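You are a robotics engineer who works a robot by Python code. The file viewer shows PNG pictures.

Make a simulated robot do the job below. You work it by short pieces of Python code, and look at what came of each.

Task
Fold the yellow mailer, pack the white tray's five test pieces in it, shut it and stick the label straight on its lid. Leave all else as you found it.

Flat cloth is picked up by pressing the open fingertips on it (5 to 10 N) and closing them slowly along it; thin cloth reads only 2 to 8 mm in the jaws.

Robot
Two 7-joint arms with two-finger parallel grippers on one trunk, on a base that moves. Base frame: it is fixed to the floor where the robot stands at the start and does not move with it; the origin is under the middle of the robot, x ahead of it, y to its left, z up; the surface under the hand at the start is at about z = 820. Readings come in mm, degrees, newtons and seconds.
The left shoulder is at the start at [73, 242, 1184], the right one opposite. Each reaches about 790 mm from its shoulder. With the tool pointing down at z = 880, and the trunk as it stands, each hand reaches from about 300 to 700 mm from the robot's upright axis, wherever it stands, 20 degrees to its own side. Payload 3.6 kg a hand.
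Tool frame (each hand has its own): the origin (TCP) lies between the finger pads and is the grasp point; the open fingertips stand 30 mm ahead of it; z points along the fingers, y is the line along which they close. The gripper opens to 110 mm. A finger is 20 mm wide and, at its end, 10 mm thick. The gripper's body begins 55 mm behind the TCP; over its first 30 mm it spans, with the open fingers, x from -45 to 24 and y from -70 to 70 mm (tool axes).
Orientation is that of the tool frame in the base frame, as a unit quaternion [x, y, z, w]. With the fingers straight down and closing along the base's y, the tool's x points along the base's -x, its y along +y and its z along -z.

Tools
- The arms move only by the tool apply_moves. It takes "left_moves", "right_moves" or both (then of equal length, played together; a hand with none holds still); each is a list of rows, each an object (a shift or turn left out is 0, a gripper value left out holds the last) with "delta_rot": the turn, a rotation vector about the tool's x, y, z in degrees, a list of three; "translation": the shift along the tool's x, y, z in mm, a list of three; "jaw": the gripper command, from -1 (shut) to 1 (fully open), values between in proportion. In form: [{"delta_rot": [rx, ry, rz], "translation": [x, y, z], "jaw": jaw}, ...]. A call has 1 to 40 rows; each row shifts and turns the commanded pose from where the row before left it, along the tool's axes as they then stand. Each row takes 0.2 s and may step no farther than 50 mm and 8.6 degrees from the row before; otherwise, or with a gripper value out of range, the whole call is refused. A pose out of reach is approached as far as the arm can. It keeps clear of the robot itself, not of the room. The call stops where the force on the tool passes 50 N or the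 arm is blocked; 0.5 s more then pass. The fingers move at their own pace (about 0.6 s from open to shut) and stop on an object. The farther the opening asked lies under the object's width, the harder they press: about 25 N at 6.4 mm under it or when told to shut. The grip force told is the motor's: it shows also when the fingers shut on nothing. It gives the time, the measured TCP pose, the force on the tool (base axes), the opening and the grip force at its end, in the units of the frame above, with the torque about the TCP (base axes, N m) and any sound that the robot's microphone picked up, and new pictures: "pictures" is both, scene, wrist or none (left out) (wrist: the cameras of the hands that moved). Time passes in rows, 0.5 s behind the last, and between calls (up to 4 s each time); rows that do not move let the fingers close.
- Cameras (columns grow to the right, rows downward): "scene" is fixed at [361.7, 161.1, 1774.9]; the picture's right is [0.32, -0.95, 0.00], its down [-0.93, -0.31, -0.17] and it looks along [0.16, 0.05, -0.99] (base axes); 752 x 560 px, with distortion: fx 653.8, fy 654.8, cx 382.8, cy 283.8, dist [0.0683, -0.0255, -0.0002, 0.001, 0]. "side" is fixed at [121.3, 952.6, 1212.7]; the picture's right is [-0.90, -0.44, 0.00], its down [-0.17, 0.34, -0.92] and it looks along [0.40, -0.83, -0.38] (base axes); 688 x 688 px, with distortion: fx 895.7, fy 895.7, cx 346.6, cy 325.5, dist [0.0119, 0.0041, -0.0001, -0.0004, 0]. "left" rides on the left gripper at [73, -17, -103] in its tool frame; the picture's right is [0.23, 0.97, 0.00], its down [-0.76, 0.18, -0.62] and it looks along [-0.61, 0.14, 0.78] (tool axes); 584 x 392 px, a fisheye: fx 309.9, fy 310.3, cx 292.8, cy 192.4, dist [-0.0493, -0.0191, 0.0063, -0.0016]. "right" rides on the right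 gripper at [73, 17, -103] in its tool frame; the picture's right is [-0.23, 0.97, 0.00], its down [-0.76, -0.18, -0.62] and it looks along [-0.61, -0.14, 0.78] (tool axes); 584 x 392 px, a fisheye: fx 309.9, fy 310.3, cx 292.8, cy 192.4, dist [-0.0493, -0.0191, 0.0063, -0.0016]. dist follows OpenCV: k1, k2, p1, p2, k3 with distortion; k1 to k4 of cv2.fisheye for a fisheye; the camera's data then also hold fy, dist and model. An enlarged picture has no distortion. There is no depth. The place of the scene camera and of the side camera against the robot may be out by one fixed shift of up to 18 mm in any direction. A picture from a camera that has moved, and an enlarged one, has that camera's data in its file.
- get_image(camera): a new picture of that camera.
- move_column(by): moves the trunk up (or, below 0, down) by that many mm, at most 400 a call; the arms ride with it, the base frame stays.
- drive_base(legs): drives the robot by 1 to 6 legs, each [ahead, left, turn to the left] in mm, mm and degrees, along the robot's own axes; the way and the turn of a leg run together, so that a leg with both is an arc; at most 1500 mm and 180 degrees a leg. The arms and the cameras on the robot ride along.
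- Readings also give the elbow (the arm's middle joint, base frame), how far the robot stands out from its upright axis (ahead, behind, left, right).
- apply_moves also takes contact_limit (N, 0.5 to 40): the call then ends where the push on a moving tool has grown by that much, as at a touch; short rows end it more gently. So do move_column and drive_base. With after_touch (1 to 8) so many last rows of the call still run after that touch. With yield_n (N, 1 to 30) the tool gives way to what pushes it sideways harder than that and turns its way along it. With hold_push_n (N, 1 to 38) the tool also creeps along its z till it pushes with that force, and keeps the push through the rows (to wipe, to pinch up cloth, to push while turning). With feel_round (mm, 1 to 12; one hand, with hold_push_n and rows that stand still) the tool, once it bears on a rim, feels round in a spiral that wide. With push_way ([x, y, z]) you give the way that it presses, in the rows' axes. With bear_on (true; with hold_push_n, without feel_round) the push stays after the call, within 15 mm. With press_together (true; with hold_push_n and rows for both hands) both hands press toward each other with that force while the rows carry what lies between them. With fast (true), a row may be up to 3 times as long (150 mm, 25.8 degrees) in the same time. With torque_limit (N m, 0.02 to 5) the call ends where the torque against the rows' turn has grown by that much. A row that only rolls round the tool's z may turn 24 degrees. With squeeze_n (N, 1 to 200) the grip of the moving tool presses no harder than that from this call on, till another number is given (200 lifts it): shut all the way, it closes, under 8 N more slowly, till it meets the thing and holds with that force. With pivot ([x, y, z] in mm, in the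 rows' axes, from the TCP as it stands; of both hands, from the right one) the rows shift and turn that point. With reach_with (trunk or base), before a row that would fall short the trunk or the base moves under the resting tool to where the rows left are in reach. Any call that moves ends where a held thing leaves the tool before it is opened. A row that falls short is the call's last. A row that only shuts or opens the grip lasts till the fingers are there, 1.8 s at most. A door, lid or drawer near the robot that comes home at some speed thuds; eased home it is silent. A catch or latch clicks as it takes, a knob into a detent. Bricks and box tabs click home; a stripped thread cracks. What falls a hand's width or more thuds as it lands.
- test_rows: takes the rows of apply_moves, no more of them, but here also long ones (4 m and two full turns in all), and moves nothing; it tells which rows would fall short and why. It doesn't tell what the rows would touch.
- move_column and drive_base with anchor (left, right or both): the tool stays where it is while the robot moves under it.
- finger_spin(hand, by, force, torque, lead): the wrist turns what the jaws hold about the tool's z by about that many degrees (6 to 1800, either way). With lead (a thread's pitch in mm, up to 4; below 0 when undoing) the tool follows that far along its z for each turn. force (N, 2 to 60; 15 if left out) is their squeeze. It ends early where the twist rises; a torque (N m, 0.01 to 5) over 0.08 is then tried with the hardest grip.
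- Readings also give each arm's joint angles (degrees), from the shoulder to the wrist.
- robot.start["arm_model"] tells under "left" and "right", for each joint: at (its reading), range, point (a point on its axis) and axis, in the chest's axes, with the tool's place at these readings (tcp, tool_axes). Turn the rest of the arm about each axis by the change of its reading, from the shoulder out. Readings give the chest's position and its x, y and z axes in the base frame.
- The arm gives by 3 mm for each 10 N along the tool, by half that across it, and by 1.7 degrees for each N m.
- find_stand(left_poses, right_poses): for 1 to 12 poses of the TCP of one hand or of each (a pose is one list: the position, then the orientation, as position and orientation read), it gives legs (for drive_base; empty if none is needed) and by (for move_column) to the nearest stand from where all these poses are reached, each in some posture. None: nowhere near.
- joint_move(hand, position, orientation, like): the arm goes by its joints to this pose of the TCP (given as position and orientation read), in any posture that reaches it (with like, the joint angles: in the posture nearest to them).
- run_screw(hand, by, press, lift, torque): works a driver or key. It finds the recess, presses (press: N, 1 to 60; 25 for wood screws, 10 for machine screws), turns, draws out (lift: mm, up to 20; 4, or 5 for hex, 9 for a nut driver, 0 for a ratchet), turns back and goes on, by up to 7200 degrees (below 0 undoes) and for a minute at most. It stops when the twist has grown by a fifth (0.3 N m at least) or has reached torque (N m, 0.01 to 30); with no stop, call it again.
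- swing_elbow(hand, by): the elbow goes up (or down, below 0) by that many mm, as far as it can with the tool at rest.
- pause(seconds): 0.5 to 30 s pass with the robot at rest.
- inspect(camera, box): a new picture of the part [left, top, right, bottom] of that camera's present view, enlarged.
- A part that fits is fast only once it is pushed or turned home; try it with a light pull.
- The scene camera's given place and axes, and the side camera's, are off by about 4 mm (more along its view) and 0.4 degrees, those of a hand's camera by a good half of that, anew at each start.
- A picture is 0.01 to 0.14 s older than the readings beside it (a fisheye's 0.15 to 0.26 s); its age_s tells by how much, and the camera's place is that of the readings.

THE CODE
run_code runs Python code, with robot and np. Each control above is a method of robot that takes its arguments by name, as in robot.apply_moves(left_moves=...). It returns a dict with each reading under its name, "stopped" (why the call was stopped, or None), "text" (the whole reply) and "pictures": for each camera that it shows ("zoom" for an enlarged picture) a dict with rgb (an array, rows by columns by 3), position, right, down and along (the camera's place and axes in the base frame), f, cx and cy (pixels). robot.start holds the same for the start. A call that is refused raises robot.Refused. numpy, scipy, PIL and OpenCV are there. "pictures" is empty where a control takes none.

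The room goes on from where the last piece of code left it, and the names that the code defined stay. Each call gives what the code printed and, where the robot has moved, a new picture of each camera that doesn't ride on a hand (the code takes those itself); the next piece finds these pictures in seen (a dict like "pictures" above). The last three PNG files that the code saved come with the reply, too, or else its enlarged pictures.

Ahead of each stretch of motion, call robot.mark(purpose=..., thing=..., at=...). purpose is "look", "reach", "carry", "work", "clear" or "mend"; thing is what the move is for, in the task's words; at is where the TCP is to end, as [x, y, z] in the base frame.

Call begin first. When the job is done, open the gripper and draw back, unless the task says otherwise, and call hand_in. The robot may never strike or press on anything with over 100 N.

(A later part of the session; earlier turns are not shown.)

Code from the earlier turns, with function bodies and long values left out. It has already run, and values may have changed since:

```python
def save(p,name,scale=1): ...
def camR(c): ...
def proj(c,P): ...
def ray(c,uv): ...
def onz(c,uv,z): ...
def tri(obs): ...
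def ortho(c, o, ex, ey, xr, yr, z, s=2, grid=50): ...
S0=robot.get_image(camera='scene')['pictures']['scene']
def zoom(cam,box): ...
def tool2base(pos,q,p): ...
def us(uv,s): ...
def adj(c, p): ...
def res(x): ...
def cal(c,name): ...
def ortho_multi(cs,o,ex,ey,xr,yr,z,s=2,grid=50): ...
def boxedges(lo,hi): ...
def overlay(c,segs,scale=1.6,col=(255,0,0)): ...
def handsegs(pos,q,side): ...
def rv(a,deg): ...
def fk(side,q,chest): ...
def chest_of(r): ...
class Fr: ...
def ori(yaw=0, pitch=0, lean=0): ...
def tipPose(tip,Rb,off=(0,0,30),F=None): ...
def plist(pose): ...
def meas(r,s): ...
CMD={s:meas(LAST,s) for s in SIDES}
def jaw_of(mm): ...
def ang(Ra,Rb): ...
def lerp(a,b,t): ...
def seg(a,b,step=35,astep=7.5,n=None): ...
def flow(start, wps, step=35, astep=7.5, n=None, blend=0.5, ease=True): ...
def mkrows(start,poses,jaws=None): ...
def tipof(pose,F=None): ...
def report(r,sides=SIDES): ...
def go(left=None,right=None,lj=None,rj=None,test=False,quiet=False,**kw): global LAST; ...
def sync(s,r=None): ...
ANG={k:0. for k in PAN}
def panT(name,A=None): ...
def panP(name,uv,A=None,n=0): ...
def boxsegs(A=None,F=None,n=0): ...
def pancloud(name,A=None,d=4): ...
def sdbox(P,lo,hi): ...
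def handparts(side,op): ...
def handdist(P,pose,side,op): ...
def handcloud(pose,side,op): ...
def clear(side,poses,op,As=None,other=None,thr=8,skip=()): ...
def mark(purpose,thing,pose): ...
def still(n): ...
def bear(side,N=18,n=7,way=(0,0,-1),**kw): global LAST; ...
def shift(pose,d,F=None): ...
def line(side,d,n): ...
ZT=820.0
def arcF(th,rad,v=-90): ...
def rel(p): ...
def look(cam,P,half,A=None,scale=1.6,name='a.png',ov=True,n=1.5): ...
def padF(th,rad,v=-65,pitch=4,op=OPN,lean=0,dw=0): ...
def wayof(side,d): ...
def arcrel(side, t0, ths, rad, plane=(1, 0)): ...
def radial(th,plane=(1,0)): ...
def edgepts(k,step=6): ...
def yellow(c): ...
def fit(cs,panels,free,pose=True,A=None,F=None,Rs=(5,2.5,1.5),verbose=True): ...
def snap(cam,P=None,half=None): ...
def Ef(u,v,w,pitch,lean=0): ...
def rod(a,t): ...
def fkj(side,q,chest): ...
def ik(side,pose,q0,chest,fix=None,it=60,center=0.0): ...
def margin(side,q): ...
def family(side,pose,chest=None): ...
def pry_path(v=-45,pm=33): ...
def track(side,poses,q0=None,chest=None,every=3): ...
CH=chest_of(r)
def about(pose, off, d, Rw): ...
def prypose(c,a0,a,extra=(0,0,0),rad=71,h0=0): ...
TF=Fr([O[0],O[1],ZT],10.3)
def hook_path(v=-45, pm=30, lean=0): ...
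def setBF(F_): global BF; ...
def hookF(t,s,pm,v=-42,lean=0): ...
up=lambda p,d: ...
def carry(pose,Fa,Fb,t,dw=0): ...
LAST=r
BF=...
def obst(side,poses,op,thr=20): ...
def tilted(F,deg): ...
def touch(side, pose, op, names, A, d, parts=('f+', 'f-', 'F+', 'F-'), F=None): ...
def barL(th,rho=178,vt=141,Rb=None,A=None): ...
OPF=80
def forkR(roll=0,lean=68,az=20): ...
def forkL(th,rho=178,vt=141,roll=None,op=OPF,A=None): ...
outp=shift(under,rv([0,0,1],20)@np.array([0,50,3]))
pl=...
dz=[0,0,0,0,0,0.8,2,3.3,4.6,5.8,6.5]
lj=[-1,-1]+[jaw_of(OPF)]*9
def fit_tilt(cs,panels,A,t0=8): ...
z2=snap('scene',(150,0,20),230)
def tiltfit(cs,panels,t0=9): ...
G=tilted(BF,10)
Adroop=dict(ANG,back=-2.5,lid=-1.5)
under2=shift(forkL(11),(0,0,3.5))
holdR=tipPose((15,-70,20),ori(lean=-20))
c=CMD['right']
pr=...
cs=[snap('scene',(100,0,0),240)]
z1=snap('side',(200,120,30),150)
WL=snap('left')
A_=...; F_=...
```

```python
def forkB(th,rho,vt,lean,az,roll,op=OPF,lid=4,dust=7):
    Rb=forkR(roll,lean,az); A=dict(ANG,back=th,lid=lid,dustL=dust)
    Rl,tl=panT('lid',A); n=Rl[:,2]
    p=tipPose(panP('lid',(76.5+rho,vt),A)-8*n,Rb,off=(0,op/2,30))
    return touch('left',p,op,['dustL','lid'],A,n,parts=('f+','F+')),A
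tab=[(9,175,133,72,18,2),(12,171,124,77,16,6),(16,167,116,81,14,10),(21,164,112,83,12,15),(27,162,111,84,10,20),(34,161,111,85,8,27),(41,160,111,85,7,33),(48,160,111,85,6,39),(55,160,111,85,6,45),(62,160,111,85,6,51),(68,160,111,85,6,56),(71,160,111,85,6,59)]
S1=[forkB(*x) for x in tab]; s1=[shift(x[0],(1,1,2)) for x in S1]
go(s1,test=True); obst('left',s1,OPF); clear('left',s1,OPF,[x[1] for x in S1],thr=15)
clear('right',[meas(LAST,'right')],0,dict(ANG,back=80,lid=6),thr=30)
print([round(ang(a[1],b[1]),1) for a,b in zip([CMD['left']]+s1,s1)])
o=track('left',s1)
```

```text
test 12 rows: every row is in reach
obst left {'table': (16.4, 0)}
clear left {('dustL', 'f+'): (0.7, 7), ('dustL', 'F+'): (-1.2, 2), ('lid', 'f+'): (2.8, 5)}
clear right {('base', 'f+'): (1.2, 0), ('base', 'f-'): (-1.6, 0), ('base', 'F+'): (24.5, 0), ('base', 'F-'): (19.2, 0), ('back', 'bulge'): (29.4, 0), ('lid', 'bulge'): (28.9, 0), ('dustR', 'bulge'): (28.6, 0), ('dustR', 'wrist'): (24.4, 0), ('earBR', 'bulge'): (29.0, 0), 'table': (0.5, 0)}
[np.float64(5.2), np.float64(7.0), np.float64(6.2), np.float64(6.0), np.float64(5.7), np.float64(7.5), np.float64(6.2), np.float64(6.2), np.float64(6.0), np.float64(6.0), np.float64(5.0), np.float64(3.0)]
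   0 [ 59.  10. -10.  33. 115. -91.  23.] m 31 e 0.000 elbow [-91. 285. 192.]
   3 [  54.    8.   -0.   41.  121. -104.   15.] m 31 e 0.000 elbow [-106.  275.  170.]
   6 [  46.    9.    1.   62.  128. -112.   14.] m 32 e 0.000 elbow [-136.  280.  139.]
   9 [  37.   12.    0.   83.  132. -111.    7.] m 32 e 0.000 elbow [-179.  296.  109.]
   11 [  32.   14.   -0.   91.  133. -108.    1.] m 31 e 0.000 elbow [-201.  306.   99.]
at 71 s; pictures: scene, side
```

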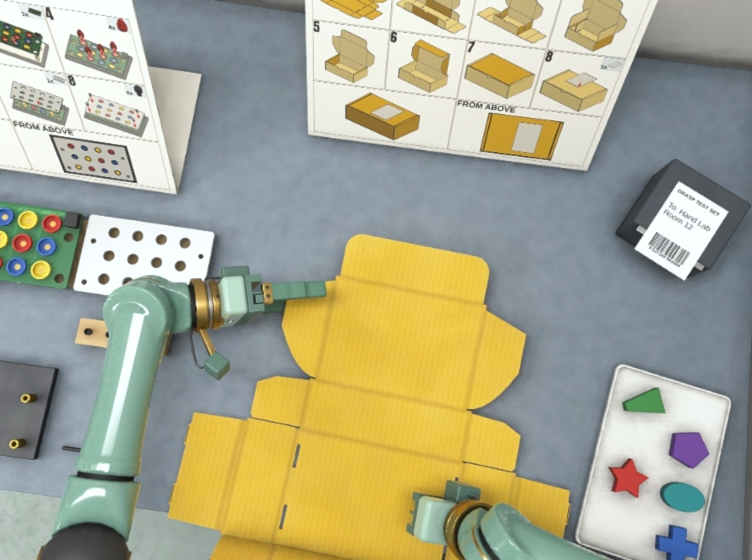

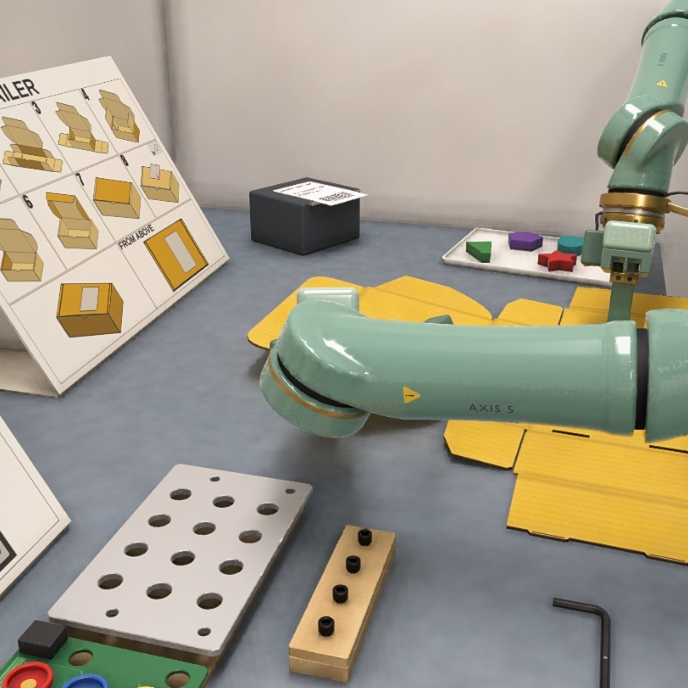

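```python
mark('work','back wall of the mailer',s1[-1])
r=go(s1+[s1[-1]]); report(r,['right'])
cs=[snap('scene',(100,0,60),240)]
F_,A_=fit(cs,['outL','inL','outR','inR'],[],Rs=(8,5,2.5,1.5)); setBF(F_)
z1=snap('side',(130,60,120),220); WL=snap('left')
F_,A_=fit(cs+[z1],['earBL','earBR','dustL','dustR','tuck'],['back','lid','dustL'],pose=False,A=dict(ANG,back=70,lid=5,dustL=6),Rs=(12,5,2.5,1.5))
overlay(z1,boxsegs(A_,n=0),1.5).save('a.png')
```

```text
left tip [ 93.1 107.3 172.9] err [-0.7  0.7 -3. ] 0.3 deg F [ 1.9 -0.3 -1.5] T [-0.02 -0.03  0.  ] open 80.7 grip 0.9 q [31.6, 13.6, 0.9, 91.7, 132.7, -109.2, 1.1]
  stopped: None ['time: 74.1', "left joints allow a turn about the tool's z of: [210.0, -210.0]", 'stops so far: 1, the hardest at 62 N']
  right tip [ 14.8 -72.1   4.1] err [-0.  -0.1  0. ] 0.0 deg F [-2.3 -2.6 24.3] T [-0.01  0.07  0.01] open 0.1 grip 0.1 q [95.2, 34.3, -115.9, 111.6, -115.0, 52.6, -111.4]
  stopped: None ['time: 74.1', "left joints allow a turn about the tool's z of: [210.0, -210.0]", 'stops so far: 1, the hardest at 62 N']
fit n {'outL': 1, 'inL': 20, 'outR': 0, 'inR': 15} med 0.08 d [ 0.15  0.35 -0.12] {} yaw 7.09
box in table frame [-134.1   -4.9    0. ] 7.12
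fit n {'earBL': 25, 'earBR': 15, 'dustL': 15, 'dustR': 50, 'tuck': 93} med 0.45 d  {'back': np.float64(68.6), 'lid': np.float64(8.2), 'dustL': np.float64(6.6)} yaw 7.12
at 74 s; pictures: scene, side, a.png
```

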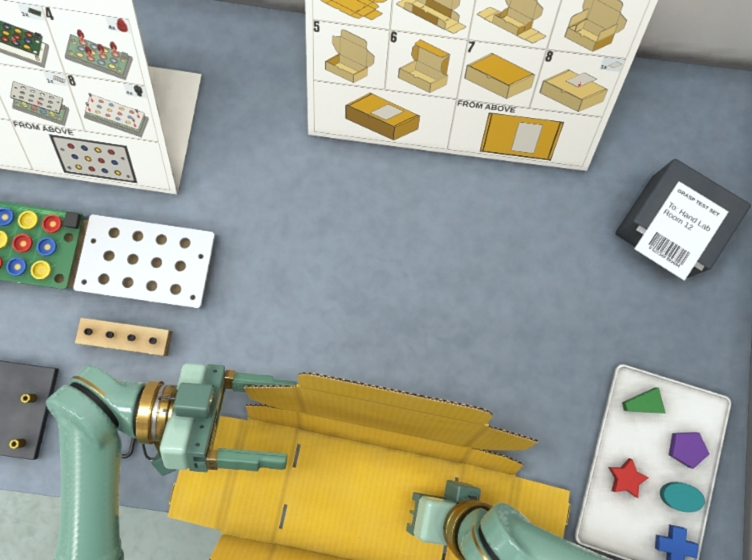

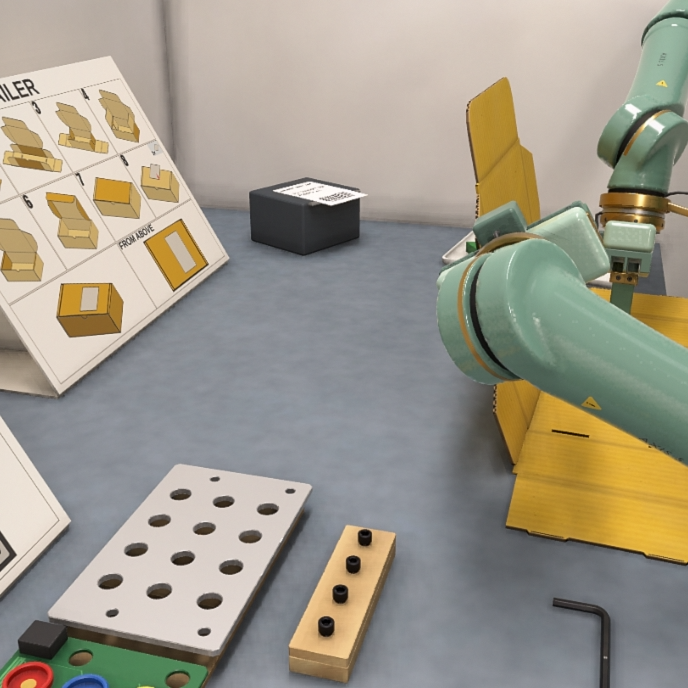

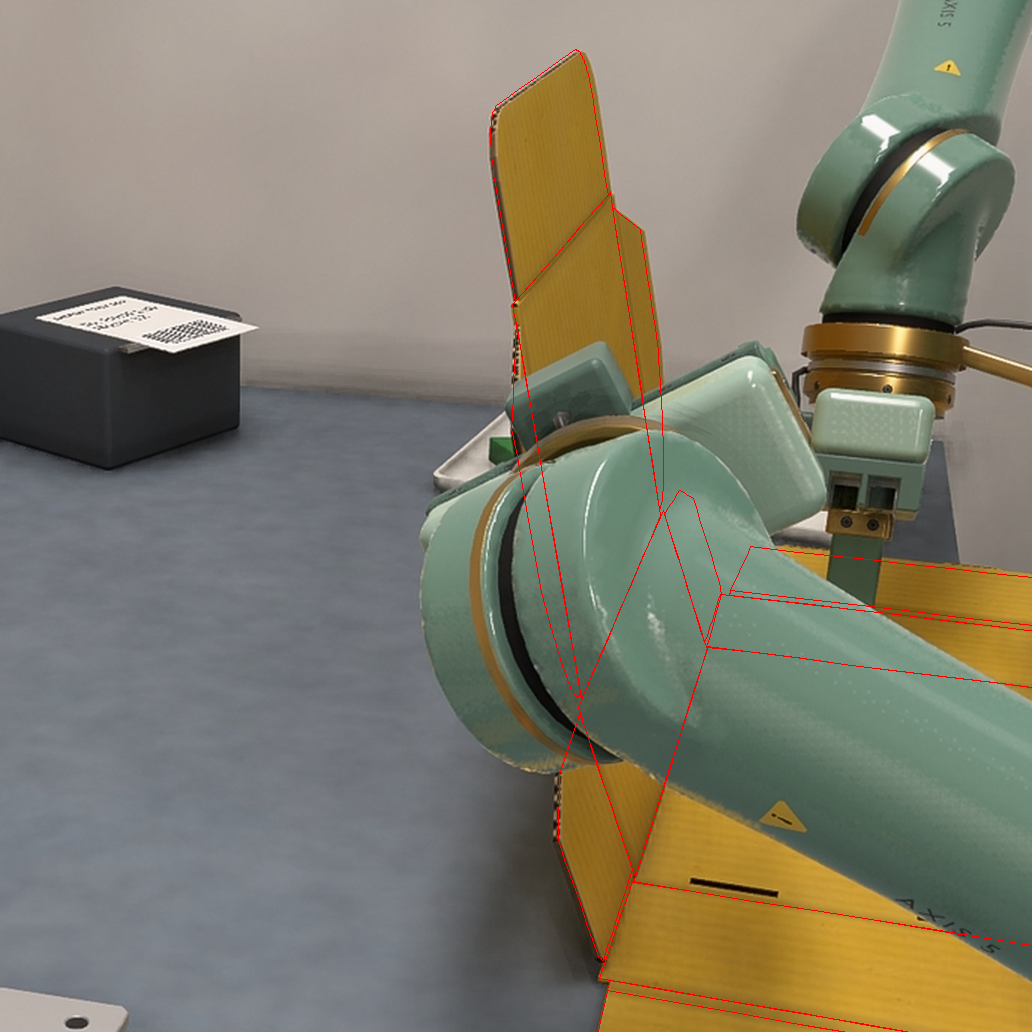

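```python
tabB=[(62,159,110,85,6,51),(52,158,110,85,7,43),(42,157,110,85,8,34),(33,156,110,85,9,26),(26,155,110,84,10,20),(22,155,110,84,10,17)]
SB=[forkB(*x,lid=l,dust=d) for x,l,d in zip(tabB,(6,5,4,3,2,2),(6,5,4,3,3,3))]; sb=[shift(x[0],(1,0,3)) for x in SB]
tab2=[(28,155,109,84,9,22,80),(36,155,109,85,8,29,76),(44,155,108,85,7,36,70),(52,155,108,85,6,43,64),(60,155,108,85,5,50,58),(68,155,108,84,4,57,54),(76,155,108,83,3,64,52),(84,155,108,82,2,70,52),(92,155,108,81,1,76,52),(100,155,108,80,0,82,52),(108,155,108,79,0,87,52),(116,155,108,78,0,91,52),(122,155,108,77,0,94,52),(127,155,108,76,0,96,52),(132,155,108,75,0,98,52),(137,155,108,75,0,100,52)]
S2=[forkB(*x,lid=7,dust=3) for x in tab2]; s2=[shift(x[0],(1,0,2)) for x in S2]; ops=[x[6] for x in tab2]
go(sb+s2,test=True); obst('left',sb+s2,[80]*len(sb)+ops); clear('left',s2,ops,[x[1] for x in S2],thr=20)
hold2=tipPose((-3,-174,3+5.7),ori(lean=-36))
clear('right',[hold2]*len(S2),0,[x[1] for x in S2],thr=25); obst('right',[hold2],0)
sync('right')
pr=flow(CMD['right'],[shift(CMD['right'],(0,-5,22)),shift(hold2,(0,0,20)),shift(hold2,(0,0,4))],step=30)
go(None,pr,test=True); clear('right',pr,0,dict(ANG,back=25),thr=10)
o=track('left',sb+s2)
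```

```text
test 22 rows: every row is in reach
obst left {}
clear left {('lid', 'f+'): (1.4, 7), ('dustL', 'f+'): (1.3, 7), ('dustL', 'F+'): (-0.9, 0), ('dustL', 'body'): (17.6, 8), ('dustL', 'bulge'): (19.8, 7), ('dustL', 'F-'): (9.9, 15), ('dustL', 'f-'): (13.7, 15), ('front', 'f-'): (16.9, 15), ('lid', 'f-'): (19.7, 15), ('earFL', 'f-'): (18.9, 15)}
clear right {('outR', 'f+'): (5.7, 0), ('outR', 'f-'): (-0.1, 15), ('outR', 'F-'): (19.8, 15), ('spR', 'f+'): (16.1, 15), ('spR', 'f-'): (6.1, 15), ('spR', 'F-'): (17.4, 0), ('inR', 'f+'): (21.7, 0), ('inR', 'f-'): (11.7, 0), ('inR', 'F-'): (17.1, 0), 'table': (2.8, 0), ('dustR', 'body'): (8.8, 13), ('earBR', 'F+'): (23.2, 15)}
obst right {'table': (2.8, 0)}
test 6 rows: every row is in reach
clear right {('outR', 'f+'): (9.7, 5), ('outR', 'f-'): (3.8, 5), ('spR', 'f-'): (8.4, 5), 'table': (6.8, 5)}
   0 [  36.   14.   -2.   84.  133. -107.    5.] m 31 e 0.000 elbow [-182.  305.  111.]
   3 [  49.   10.   -4.   53.  129. -105.   11.] m 33 e 0.000 elbow [-127.  286.  150.]
   6 [  51.    8.   -1.   49.  125. -108.   14.] m 31 e 0.000 elbow [-118.  277.  156.]
   9 [  42.   10.   -0.   71.  130. -112.    8.] m 33 e 0.000 elbow [-155.  286.  124.]
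   12 [  33.   15.   -1.   90.  135. -112.   -4.] m 29 e 0.000 elbow [-198.  309.  102.]
   15 [  23.   21.   -2.  104.  138. -110.  -19.] m 26 e 0.000 elbow [-248.  336.   90.]
   18 [  12.   25.   -2.  114.  135. -105.  -34.] m 29 e 0.000 elbow [-305.  354.   83.]
   21 [   5.   28.   -2.  117.  133. -102.  -46.] m 27 e 0.000 elbow [-341.  365.   86.]
at 74 s; pictures: scene, side
```

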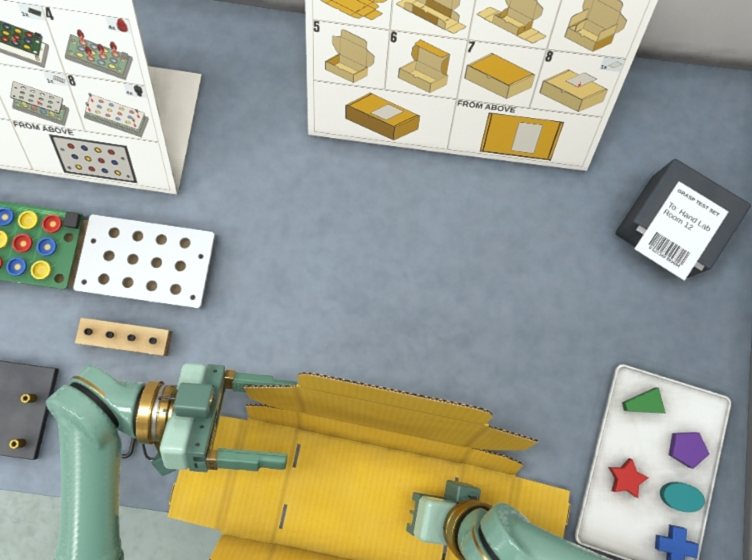

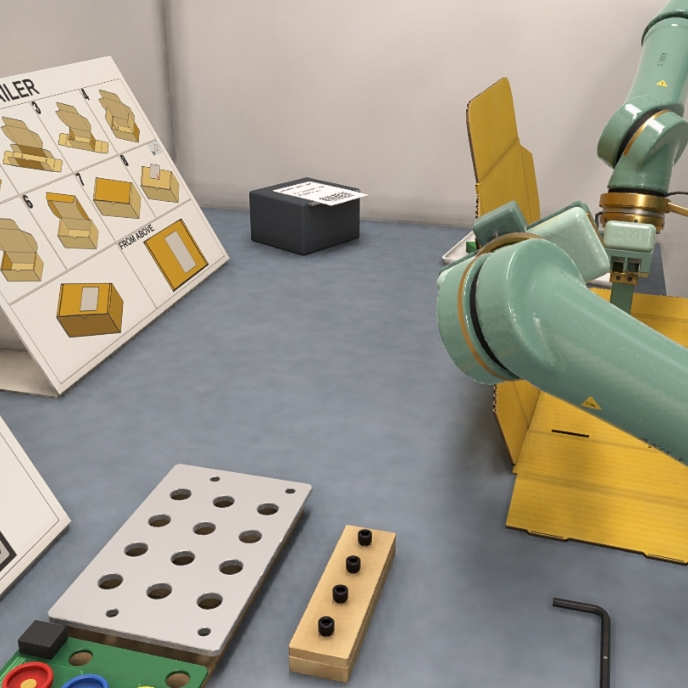

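```python
mark('work','back wall of the mailer',sb[-1])
r=go(sb)
hold2=tipPose((4,-176,3+6),ori(lean=-38))
pr=flow(CMD['right'],[shift(CMD['right'],(0,-5,24)),shift(hold2,(0,0,20)),shift(hold2,(0,0,4))],step=30)
mark('work','yellow mailer (hold its side panel down)',hold2)
r=go(None,pr)
r=bear('right',32,7)
cs=[snap('scene',(100,0,30),240)]
F_,A_=fit(cs,['outL','inL','outR','inR'],[],Rs=(8,5,2.5,1.5)); setBF(F_)
z1=snap('side',(180,60,80),220)
F_,A_=fit(cs+[z1],['earBL','earBR','dustL','dustR','tuck'],['back','lid','dustL'],pose=False,A=dict(ANG,back=24,lid=2,dustL=2),Rs=(12,5,2.5,1.5))
overlay(z1,boxsegs(A_,n=0),1.5).save('a.png')
```

```text
Traceback (most recent call last):
  File "code53", line 3, in <module>
    r=go(sb)
  File "code13", line 69, in go
    r=robot.apply_moves(**a,**kw); LAST=r
Refused: row 3 steps farther than a row can; nothing moved
at 74 s; pictures: scene, side
```

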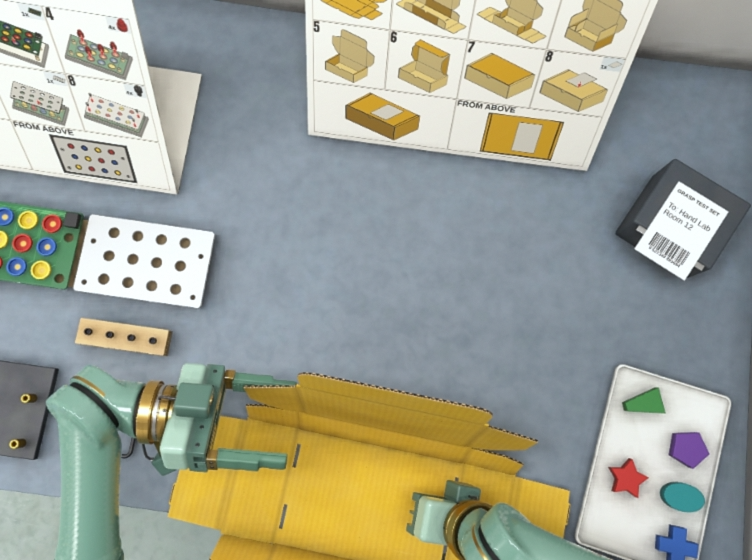

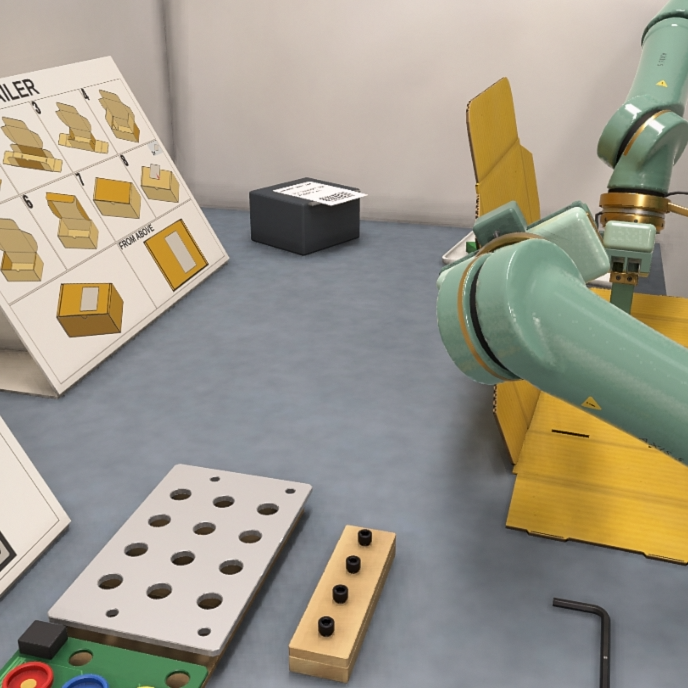

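```python
def fine(side,poses,jaws=None,step=48,astep=8.4):
    out=[]; oj=[]; a=CMD[side]
    for i,b in enumerate(poses):
        s=seg(a,b,step,astep); out+=s; a=b
        if jaws is not None: oj+=[jaws[i]]*len(s)
    return out if jaws is None else (out,oj)
mark('work','back wall of the mailer',sb[-1])
r=go(flow(CMD['left'],sb,step=30,astep=7.5,blend=0.3))
hold2=tipPose((4,-176,3+6),ori(lean=-38))
pr=flow(CMD['right'],[shift(CMD['right'],(0,-5,24)),shift(hold2,(0,0,20)),shift(hold2,(0,0,4))],step=30)
mark('work','yellow mailer (hold its side panel down)',hold2)
r=go(None,pr)
r=bear('right',32,7)
cs=[snap('scene',(100,0,30),240)]
F_,A_=fit(cs,['outL','inL','outR','inR'],[],Rs=(8,5,2.5,1.5)); setBF(F_)
z1=snap('side',(180,60,80),220)
F_,A_=fit(cs+[z1],['earBL','earBR','dustL','dustR','tuck'],['back','lid','dustL'],pose=False,A=dict(ANG,back=24,lid=2,dustL=2),Rs=(12,5,2.5,1.5))
overlay(z1,boxsegs(A_,n=0),1.5).save('a.png')
```

```text
left tip [211.3 102.5  90.6] err [-1.9 -1.5 -3.7] 0.2 deg F [ 0.6  1.  -0.7] T [-0.   -0.01  0.02] open 80.3 grip 0.0 q [54.0, 9.3, -5.7, 39.3, 127.5, -104.1, 10.9]
  stopped: None ['time: 75.9', "left joints allow a turn about the tool's z of: [190.0, -170.0]", 'stops so far: 1, the hardest at 62 N']
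  right tip [  10.  -102.6   20.4] err [0. 0. 0.] 0.0 deg F [0.4 0.1 0.4] T [0.03 0.03 0.03] open 0.1 grip 0.1 q [94.2, 46.4, -114.6, 117.1, -109.4, 46.2, -120.2]
  stopped: stopped in row 5 (right hand): the arm was blocked; the commanded pose is now the measured one ['time: 78.0', "right joints allow a turn about the tool's z of: [340.0, -60.0]", 'the right forearm leant on something, up to 61 N', 'hardest press of base, trunk or arm so far: 44 N', 'stops so far: 2, the hardest at 62 N', 'stopped in row 5 (right hand): the arm was blocked; the commanded pose is now the measured one']
  left tip [210.5 105.1  91.7] err [-2.9  1.  -2.4] 0.4 deg F [-0.4  0.6  0.2] T [-0.01  0.    0.01] open 80.3 grip 0.2 q [53.7, 9.3, -5.8, 40.1, 127.3, -103.8, 11.2]
  right tip [   9.4 -102.6    4.7] err [ -0.8  -0.2 -15.8] 0.7 deg F [-4.1 -6.3 31.4] T [0.03 0.13 0.01] open 0.1 grip 0.0 q [91.7, 45.9, -114.8, 115.1, -110.1, 44.1, -120.8]
  stopped: None ['time: 79.6', "right joints allow a turn about the tool's z of: [340.0, -70.0]", 'hardest press of base, trunk or arm so far: 44 N', 'stops so far: 2, the hardest at 62 N']
fit n {'outL': 2, 'inL': 33, 'outR': 1, 'inR': 13} med 0.08 d [-0.68 -1.69  0.18] {} yaw 7.30
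box in table frame [-134.9   -6.9    0. ] 7.33
fit n {'earBL': 27, 'earBR': 40, 'dustL': 26, 'dustR': 62, 'tuck': 98} med 0.16 d  {'back': np.float64(24.3), 'lid': np.float64(-0.5), 'dustL': np.float64(0.5)} yaw 7.33
at 80 s; hardest press of base, trunk or arm so far: 44 N; pictures: scene, side, a.png
```

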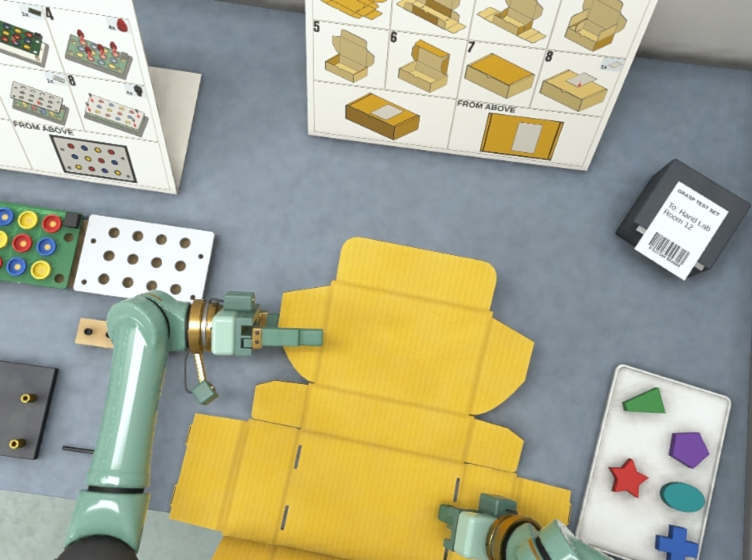

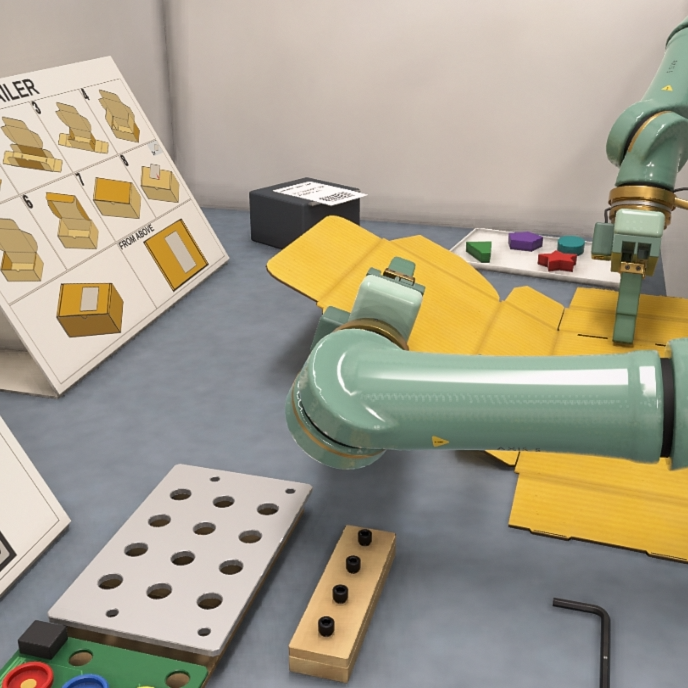

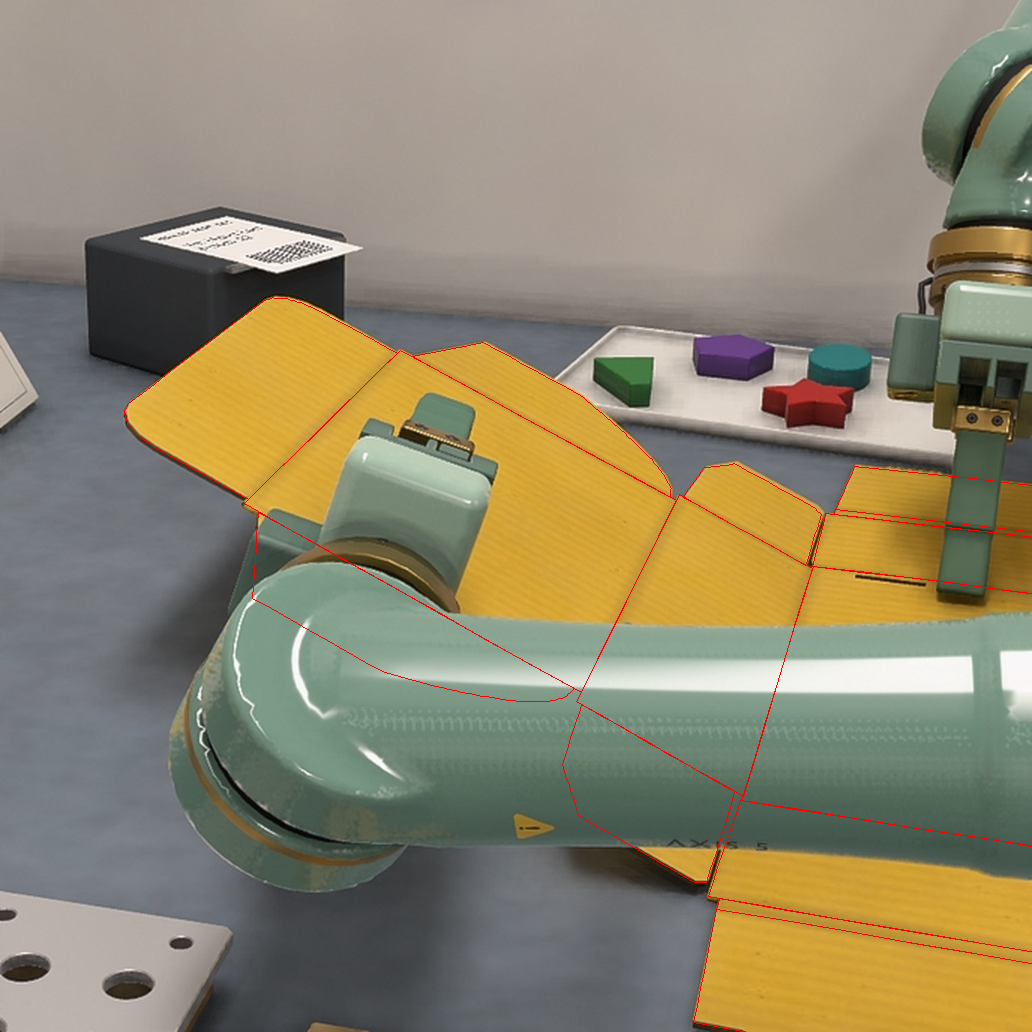

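```python
print(LAST['text'])
print('elbow TF',TF.inv(LAST['right_elbow']))
p,R,P,J=fkj('right',[94.2,46.4,-114.6,117.1,-109.4,46.2,-120.2],CH); print(TF.inv(P).round(0))
p,R,P,J=fkj('right',[97.4,34.8,-115.4,113.3,-113.5,54.3,-111.6],CH); print(TF.inv(P).round(0))
# wall line from the first pictures
print(TF.inv(onz(cal(S0,'scene'),[(743,300),(746,200),(742,400)],820)))
W=snap('right'); save(W,'a.png',2); W2=snap('left'); save(W2,'b.png',2)
```

```text
time: 79.6
left_position: [413.2, 302.4, 915.0]
left_orientation: [-0.003, 0.745, -0.638, 0.198]
left_ft_force: [-0.5, 0.5, 0.2]
left_mean force: [0.39, -0.06, -0.31]
left_ft_torque: [-0.01, 0.0, 0.01]
left_opening: 80.3
left_grasp_force: 0.2
left_joint angles: [53.7, 9.3, -5.8, 40.1, 127.3, -103.8, 11.2]
left_elbow: [84.3, 410.1, 988.5]
right_position: [249.9, 28.6, 851.0]
right_orientation: [-0.066, 0.967, 0.248, -0.011]
right_ft_force: [-3.3, -6.8, 31.4]
right_mean force: [-1.58, -2.84, 14.71]
right_still pressing with: 32
right_ft_torque: [0.01, 0.13, 0.01]
right_opening: 0.1
right_grasp_force: 0.0
right_joint angles: [91.7, 45.9, -114.8, 115.1, -110.1, 44.1, -120.8]
right_elbow: [207.1, -318.0, 1144.1]
right joints allow a turn about the tool's z of: [340.0, -70.0]
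trunk travel left (down, up): [-300.0, 463.0]
robot x, y, heading: [-174.7, 69.1, 10.3]
stands out: [658.0, 319.0, 360.0, 519.0]
chest position: [-120.5, 77.7, 1186.5]
chest axes: [[0.9734, 0.1767, -0.1457], [-0.1786, 0.9839, 0.0002], [0.1434, 0.0258, 0.9893]]
hardest press of base, trunk or arm so far: 44 N
stops so far: 2, the hardest at 62 N
elbow TF [-235.53574383 -455.53179599  324.1       ]
[[-469. -180.  364.]
 [-470. -248.  364.]
 [-406. -316.  359.]
 [-238. -457.  335.]
 [-189. -386.  292.]
 [-140. -212.  215.]
 [-138. -186.  167.]]
[[-469. -180.  364.]
 [-470. -248.  364.]
 [-393. -302.  363.]
 [-199. -406.  347.]
 [-158. -329.  305.]
 [-129. -152.  227.]
 [-128. -133.  176.]]
[[ 2.20137246e+02 -4.92748857e+02  1.13686838e-13]
 [ 3.69059332e+02 -4.88661233e+02 -1.13686838e-13]
 [ 7.89120405e+01 -4.98145973e+02  0.00000000e+00]]
at 80 s; hardest press of base, trunk or arm so far: 44 N; pictures: a.png, b.png
```

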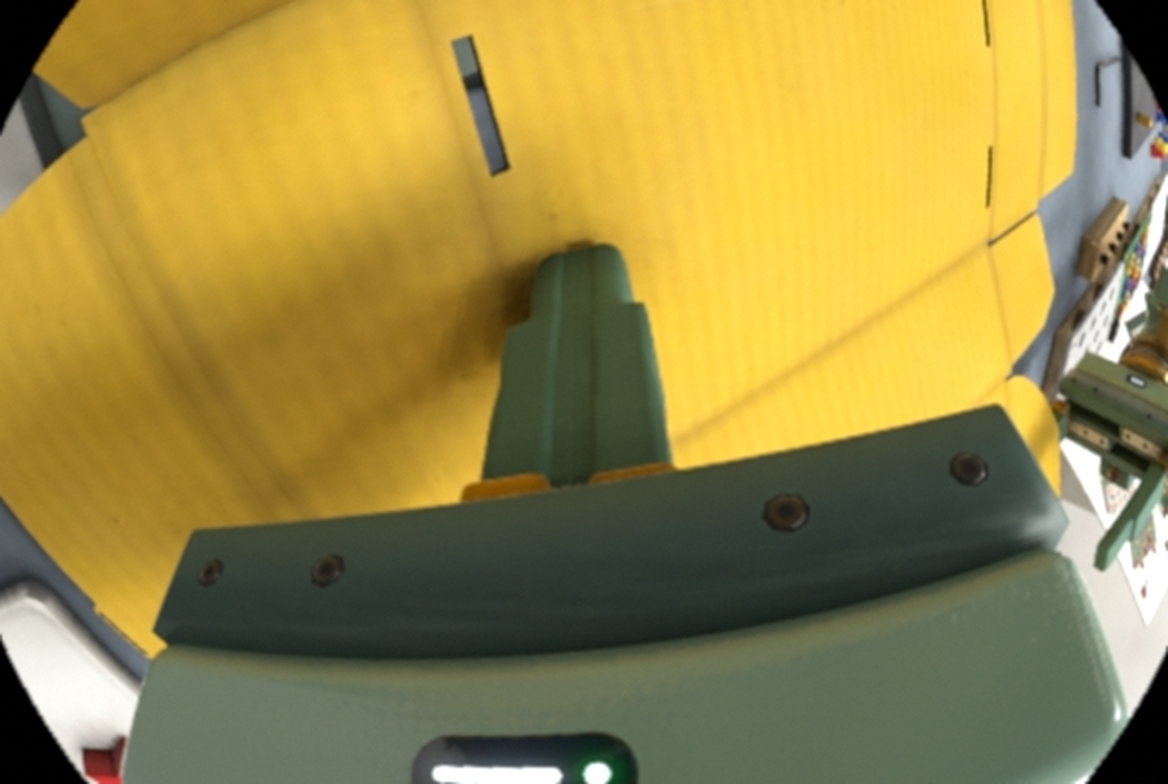

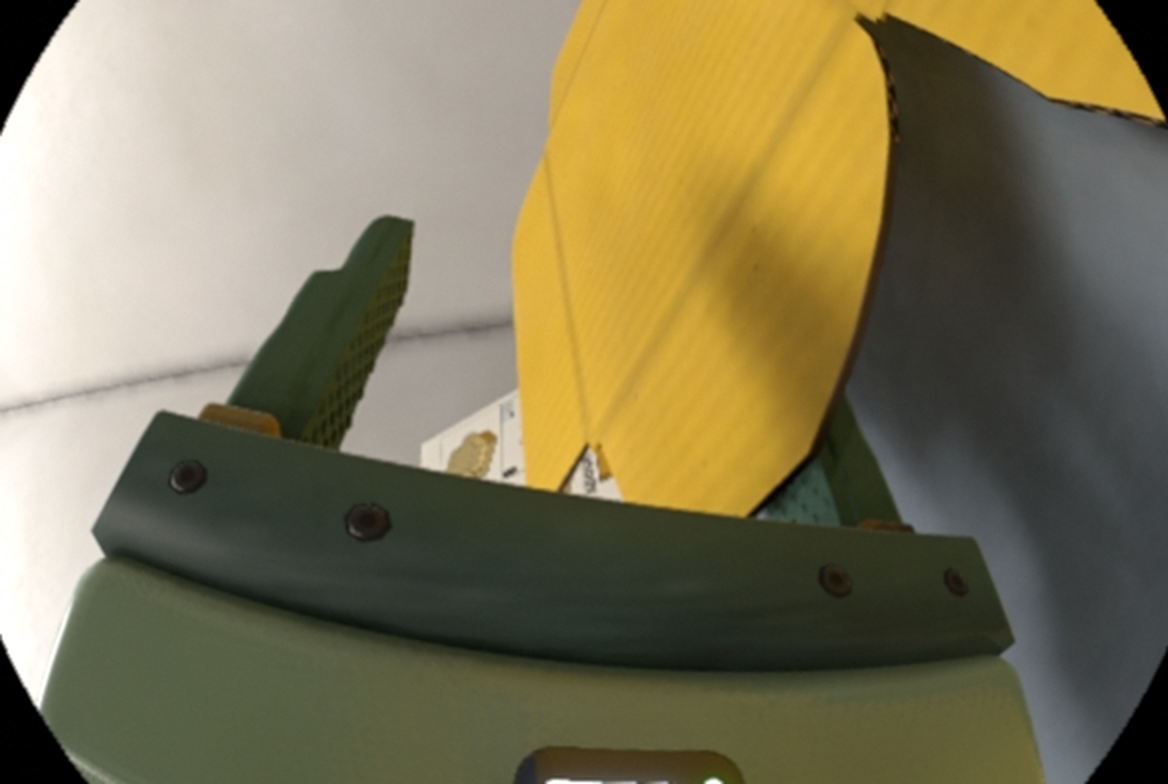

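```python
CH=chest_of(LAST)
def chest_after(ahead,left,turn=0,r=None,dz=0):
    r=r or LAST; x,y,h=r['robot x, y, heading']; c=chest_of(r); Rh=rv([0,0,1],h); Rt=rv([0,0,1],turn); o=np.array([x,y,0])
    return o+Rh@np.array([ahead,left,dz])+Rt@(c[0]-o), Rt@c[1]
def sim_drive(side,ahead,left,turn=0,dz=0):
    q=np.array(LAST[side+'_joint angles']); pose=meas(LAST,side)
    for t in np.linspace(0,1,9)[1:]:
        q,e,P=ik(side,pose,q,chest_after(ahead*t,left*t,turn*t,dz=dz*t),it=20,center=0.0)
    return q,e,P
def wallgap(P): # P: joint points of the right arm
    Q=TF.inv(P); return min(Q[3,1]-68,Q[4,1]-60,Q[5,1]-62)+508
def armcheck(side,poses,q0=None,chest=None,show=True):
    q=np.array(q0 if q0 is not None else LAST[side+'_joint angles'],float); chest=chest or CH; wg=1e9; mg=1e9; tg=1e9; em=0
    for p in poses:
        q,e,P=ik(side,p,q,chest,it=20,center=0.02); mg=min(mg,margin(side,q)); em=max(em,e)
        if side=='right': wg=min(wg,wallgap(P))
        Q=TF.inv(np.linspace(P[3],P[5],8)); tg=min(tg,(sdbox(Q,(-184,-510,-60),(575,900,0))-np.linspace(68,52,8)).min())
    if show: print('arm',side,'wall gap %.0f'%wg if side=='right' else '','table gap %.0f'%tg,'joint margin %.0f'%mg,'err %.3f'%em,'end q',q.round(0),'elbow TF',TF.inv(P[3]).round(0))
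    return q
sync('right'); sync('left')
pr=flow(CMD['right'],[shift(CMD['right'],(0,-5,24)),shift(hold2,(0,0,20)),shift(hold2,(0,0,4))],step=30)
for ah,lf,tn in [(0,130,0),(0,180,0),(0,220,0),(0,180,-15),(-20,200,-10)]:
    print(ah,lf,tn); ch=chest_after(ah,lf,tn)
    q,e,P=sim_drive('right',ah,lf,tn); print(' after drive gap %.0f'%wallgap(P),q.round(0))
    q=armcheck('right',pr,q,ch)
    trayp=(TF.P((-100,-420,50)),TF.R@ori())
    q=armcheck('right',flow(pr[-1],[tipPose((0,-176,120),ori()),trayp]),q,ch)
    q,e,P=sim_drive('left',ah,lf,tn); print(' left',q.round(0),round(e,3)); q=armcheck('left',s2,q,ch)
```

```text
0 130 0
 after drive gap 48 [  94.   65. -117.  113.  -93.   47. -154.]
arm right wall gap 21 table gap 134 joint margin -3 err 0.000 end q [  83.   77. -106.  104.  -72.   55.  172.] elbow TF [-377. -418.  331.]
arm right wall gap 11 table gap 152 joint margin -7 err 0.000 end q [  91.   77. -104.   82. -112.   81.  162.] elbow TF [-370. -417.  344.]
 left [ 53.  -3. -10.  42. 115. -88.   7.] 0.001
arm left  table gap 68 joint margin 21 err 0.000 end q [ 10.  13. -18. 119. 109. -94. -41.] elbow TF [-431.  423.   59.]
0 180 0
 after drive gap 84 [  95.   71. -117.  109.  -87.   51. -168.]
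arm right wall gap 67 table gap 134 joint margin -5 err 0.000 end q [  84.   80. -107.   97.  -68.   62.  160.] elbow TF [-390. -372.  335.]
arm right wall gap 26 table gap 152 joint margin -6 err 0.000 end q [  87.   76.  -99.   71. -110.   83.  151.] elbow TF [-367. -365.  338.]
 left [ 56.  -8. -11.  36. 112. -83.   2.] 0.0
arm left  table gap 70 joint margin 16 err 0.000 end q [ 14.  10. -27. 117. 101. -86. -41.] elbow TF [-414.  458.   59.]
0 220 0
 after drive gap 116 [  95.   75. -117.  105.  -83.   55. -178.]
arm right wall gap 100 table gap 134 joint margin -7 err 0.000 end q [  85.   81. -108.   90.  -66.   68.  151.] elbow TF [-394. -333.  337.]
arm right wall gap 26 table gap 152 joint margin -7 err 0.000 end q [  84.   73.  -97.   59. -107.   84.  141.] elbow TF [-356. -320.  332.]
 left [ 60. -12. -10.  27. 110. -78.  -4.] 0.0
arm left  table gap 72 joint margin 12 err 0.000 end q [ 17.   9. -34. 114.  95. -79. -41.] elbow TF [-396.  485.   61.]
0 180 -15
 after drive gap 99 [  92.   46. -112.   95.  -83.   57. -173.]
arm right wall gap 76 table gap 134 joint margin -8 err 0.000 end q [  85.   55. -104.   84.  -72.   69.  160.] elbow TF [-405. -361.  310.]
arm right wall gap 26 table gap 152 joint margin -7 err 0.000 end q [  93.   47. -108.   52. -103.   83.  145.] elbow TF [-363. -342.  332.]
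 left [ 38.   8.  -4.  68. 112. -81.  16.] 0.001
arm left  table gap 42 joint margin 15 err 0.000 end q [ -2.  13.  -9. 129. 100. -86. -41.] elbow TF [-414.  457.   59.]
-20 200 -10
 after drive gap 115 [  92.   53. -113.   93.  -80.   58. -178.]
arm right wall gap 94 table gap 134 joint margin -6 err 0.000 end q [  84.   60. -103.   81.  -70.   71.  155.] elbow TF [-406. -342.  314.]
arm right wall gap 26 table gap 152 joint margin -8 err 0.000 end q [  91.   50. -106.   45. -102.   85.  139.] elbow TF [-356. -316.  327.]
 left [ 49.   0.  -7.  49. 111. -80.   8.] 0.001
arm left  table gap 60 joint margin 24 err 0.000 end q [  9.  12. -18. 120.  98. -84. -40.] elbow TF [-408.  466.   57.]
at 80 s; hardest press of base, trunk or arm so far: 44 N; pictures: none, as the robot has not moved
```

```python
def swing(side,pose,q,chest,wt):
    # follow the self-motion till the elbow is at height wt over the table
    q=np.array(q,float); gaps=[]
    for _ in range(200):
        p,R,P,J=fkj(side,q,chest); w=P[3,2]-ZT
        if abs(w-wt)<4: break
        nl=np.linalg.svd(J)[2][-1]; P2=fkj(side,q+nl,chest)[2]
        if (P2[3,2]-P[3,2])*(wt-w)<0: nl=-nl
        q,e,P=ik(side,pose,q+2*nl,chest,it=6); gaps.append(wallgap(P))
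    return q,min(gaps) if gaps else 0
trayp=(TF.P((-100,-420,50)),TF.R@ori()); trayq=(TF.P((20,-410,50)),TF.R@ori())
for ah,lf,tn in [(0,100,0),(0,140,0),(0,180,0),(0,140,-10)]:
  ch=chest_after(ah,lf,tn)
  for wt in (150,100):
    q,e,P=sim_drive('right',ah,lf,tn)
    q,g=swing('right',CMD['right'],q,ch,wt); print(ah,lf,tn,'elbow',wt,'swing gap %.0f'%g,q.round(0))
    q=armcheck('right',pr,q,ch)
    q2=armcheck('right',flow(pr[-1],[tipPose((0,-176,120),ori()),trayp,trayq]),q,ch)
```

```text
0 100 0 elbow 150 swing gap 23 [  24.   46.  -26.  114. -141.  101. -171.]
arm right wall gap 17 table gap 134 joint margin -8 err 0.000 end q [  17.   62.  -22.  107. -110.   84.  178.] elbow TF [-417. -419.  212.]
arm right wall gap -8 table gap 152 joint margin -7 err 0.000 end q [  77.   51.  -75.   51. -129.   97.  149.] elbow TF [-263. -375.  292.]
0 100 0 elbow 100 swing gap 23 [  18.   31.  -11.  114. -161.  122.  171.]
arm right wall gap 92 table gap 117 joint margin -1 err 0.000 end q [  11.   39.    2.  107. -142.  118.  161.] elbow TF [-428. -346.  123.]
arm right wall gap 6 table gap 131 joint margin -8 err 0.000 end q [  67.   48.  -51.   51. -149.  107.  143.] elbow TF [-265. -366.  262.]
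0 140 0 elbow 150 swing gap 50 [  19.   47.  -18.  112. -140.  105. -180.]
arm right wall gap 57 table gap 134 joint margin -6 err 0.000 end q [  12.   61.  -14.  103. -110.   90.  169.] elbow TF [-429. -380.  210.]
arm right wall gap 26 table gap 152 joint margin -7 err 0.000 end q [  76.   48.  -66.   38. -135.   99.  138.] elbow TF [-252. -323.  286.]
0 140 0 elbow 100 swing gap 50 [  16.   32.   -4.  112. -162.  127.  162.]
arm right wall gap 116 table gap 121 joint margin 5 err 0.000 end q [  10.   42.    5.  103. -140.  119.  155.] elbow TF [-432. -319.  134.]
arm right wall gap 32 table gap 135 joint margin -3 err 0.000 end q [  71.   46.  -52.   38. -148.  104.  134.] elbow TF [-253. -318.  273.]
0 180 0 elbow 150 swing gap 81 [  16.   47.   -9.  109. -141.  110.  171.]
arm right wall gap 115 table gap 130 joint margin 1 err 0.000 end q [   9.   52.    1.   97. -125.  109.  155.] elbow TF [-437. -316.  173.]
arm right wall gap 32 table gap 146 joint margin -2 err 0.031 end q [  74.   46.  -53.   30. -147.  103.  127.] elbow TF [-210. -238.  305.]
0 180 0 elbow 100 swing gap 81 [  15.   32.    3.  109. -166.  133.  151.]
arm right wall gap 130 table gap 124 joint margin 3 err 0.000 end q [  10.   44.    8.   97. -139.  122.  147.] elbow TF [-433. -291.  144.]
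arm right wall gap 32 table gap 138 joint margin 2 err 0.031 end q [  73.   46.  -52.   30. -148.  103.  127.] elbow TF [-210. -238.  305.]
0 140 -10 elbow 150 swing gap 60 [  37.   39.  -36.  103. -140.  105.  178.]
arm right wall gap 89 table gap 129 joint margin -6 err 0.000 end q [  32.   45.  -25.   95. -127.  106.  162.] elbow TF [-434. -349.  165.]
arm right wall gap 32 table gap 143 joint margin -5 err 0.130 end q [  85.   23.  -75.   11. -131.   95.  128.] elbow TF [-277. -313.  291.]
0 140 -10 elbow 100 swing gap 60 [  29.   24.  -17.  103. -168.  130.  157.]
arm right wall gap 119 table gap 121 joint margin 0 err 0.000 end q [  28.   37.  -14.   95. -143.  120.  154.] elbow TF [-432. -317.  134.]
arm right wall gap 32 table gap 135 joint margin -1 err 0.147 end q [  84.   22.  -69.    9. -137.   96.  127.] elbow TF [-274. -309.  287.]
at 80 s; hardest press of base, trunk or arm so far: 44 N; pictures: none, as the robot has not moved
```

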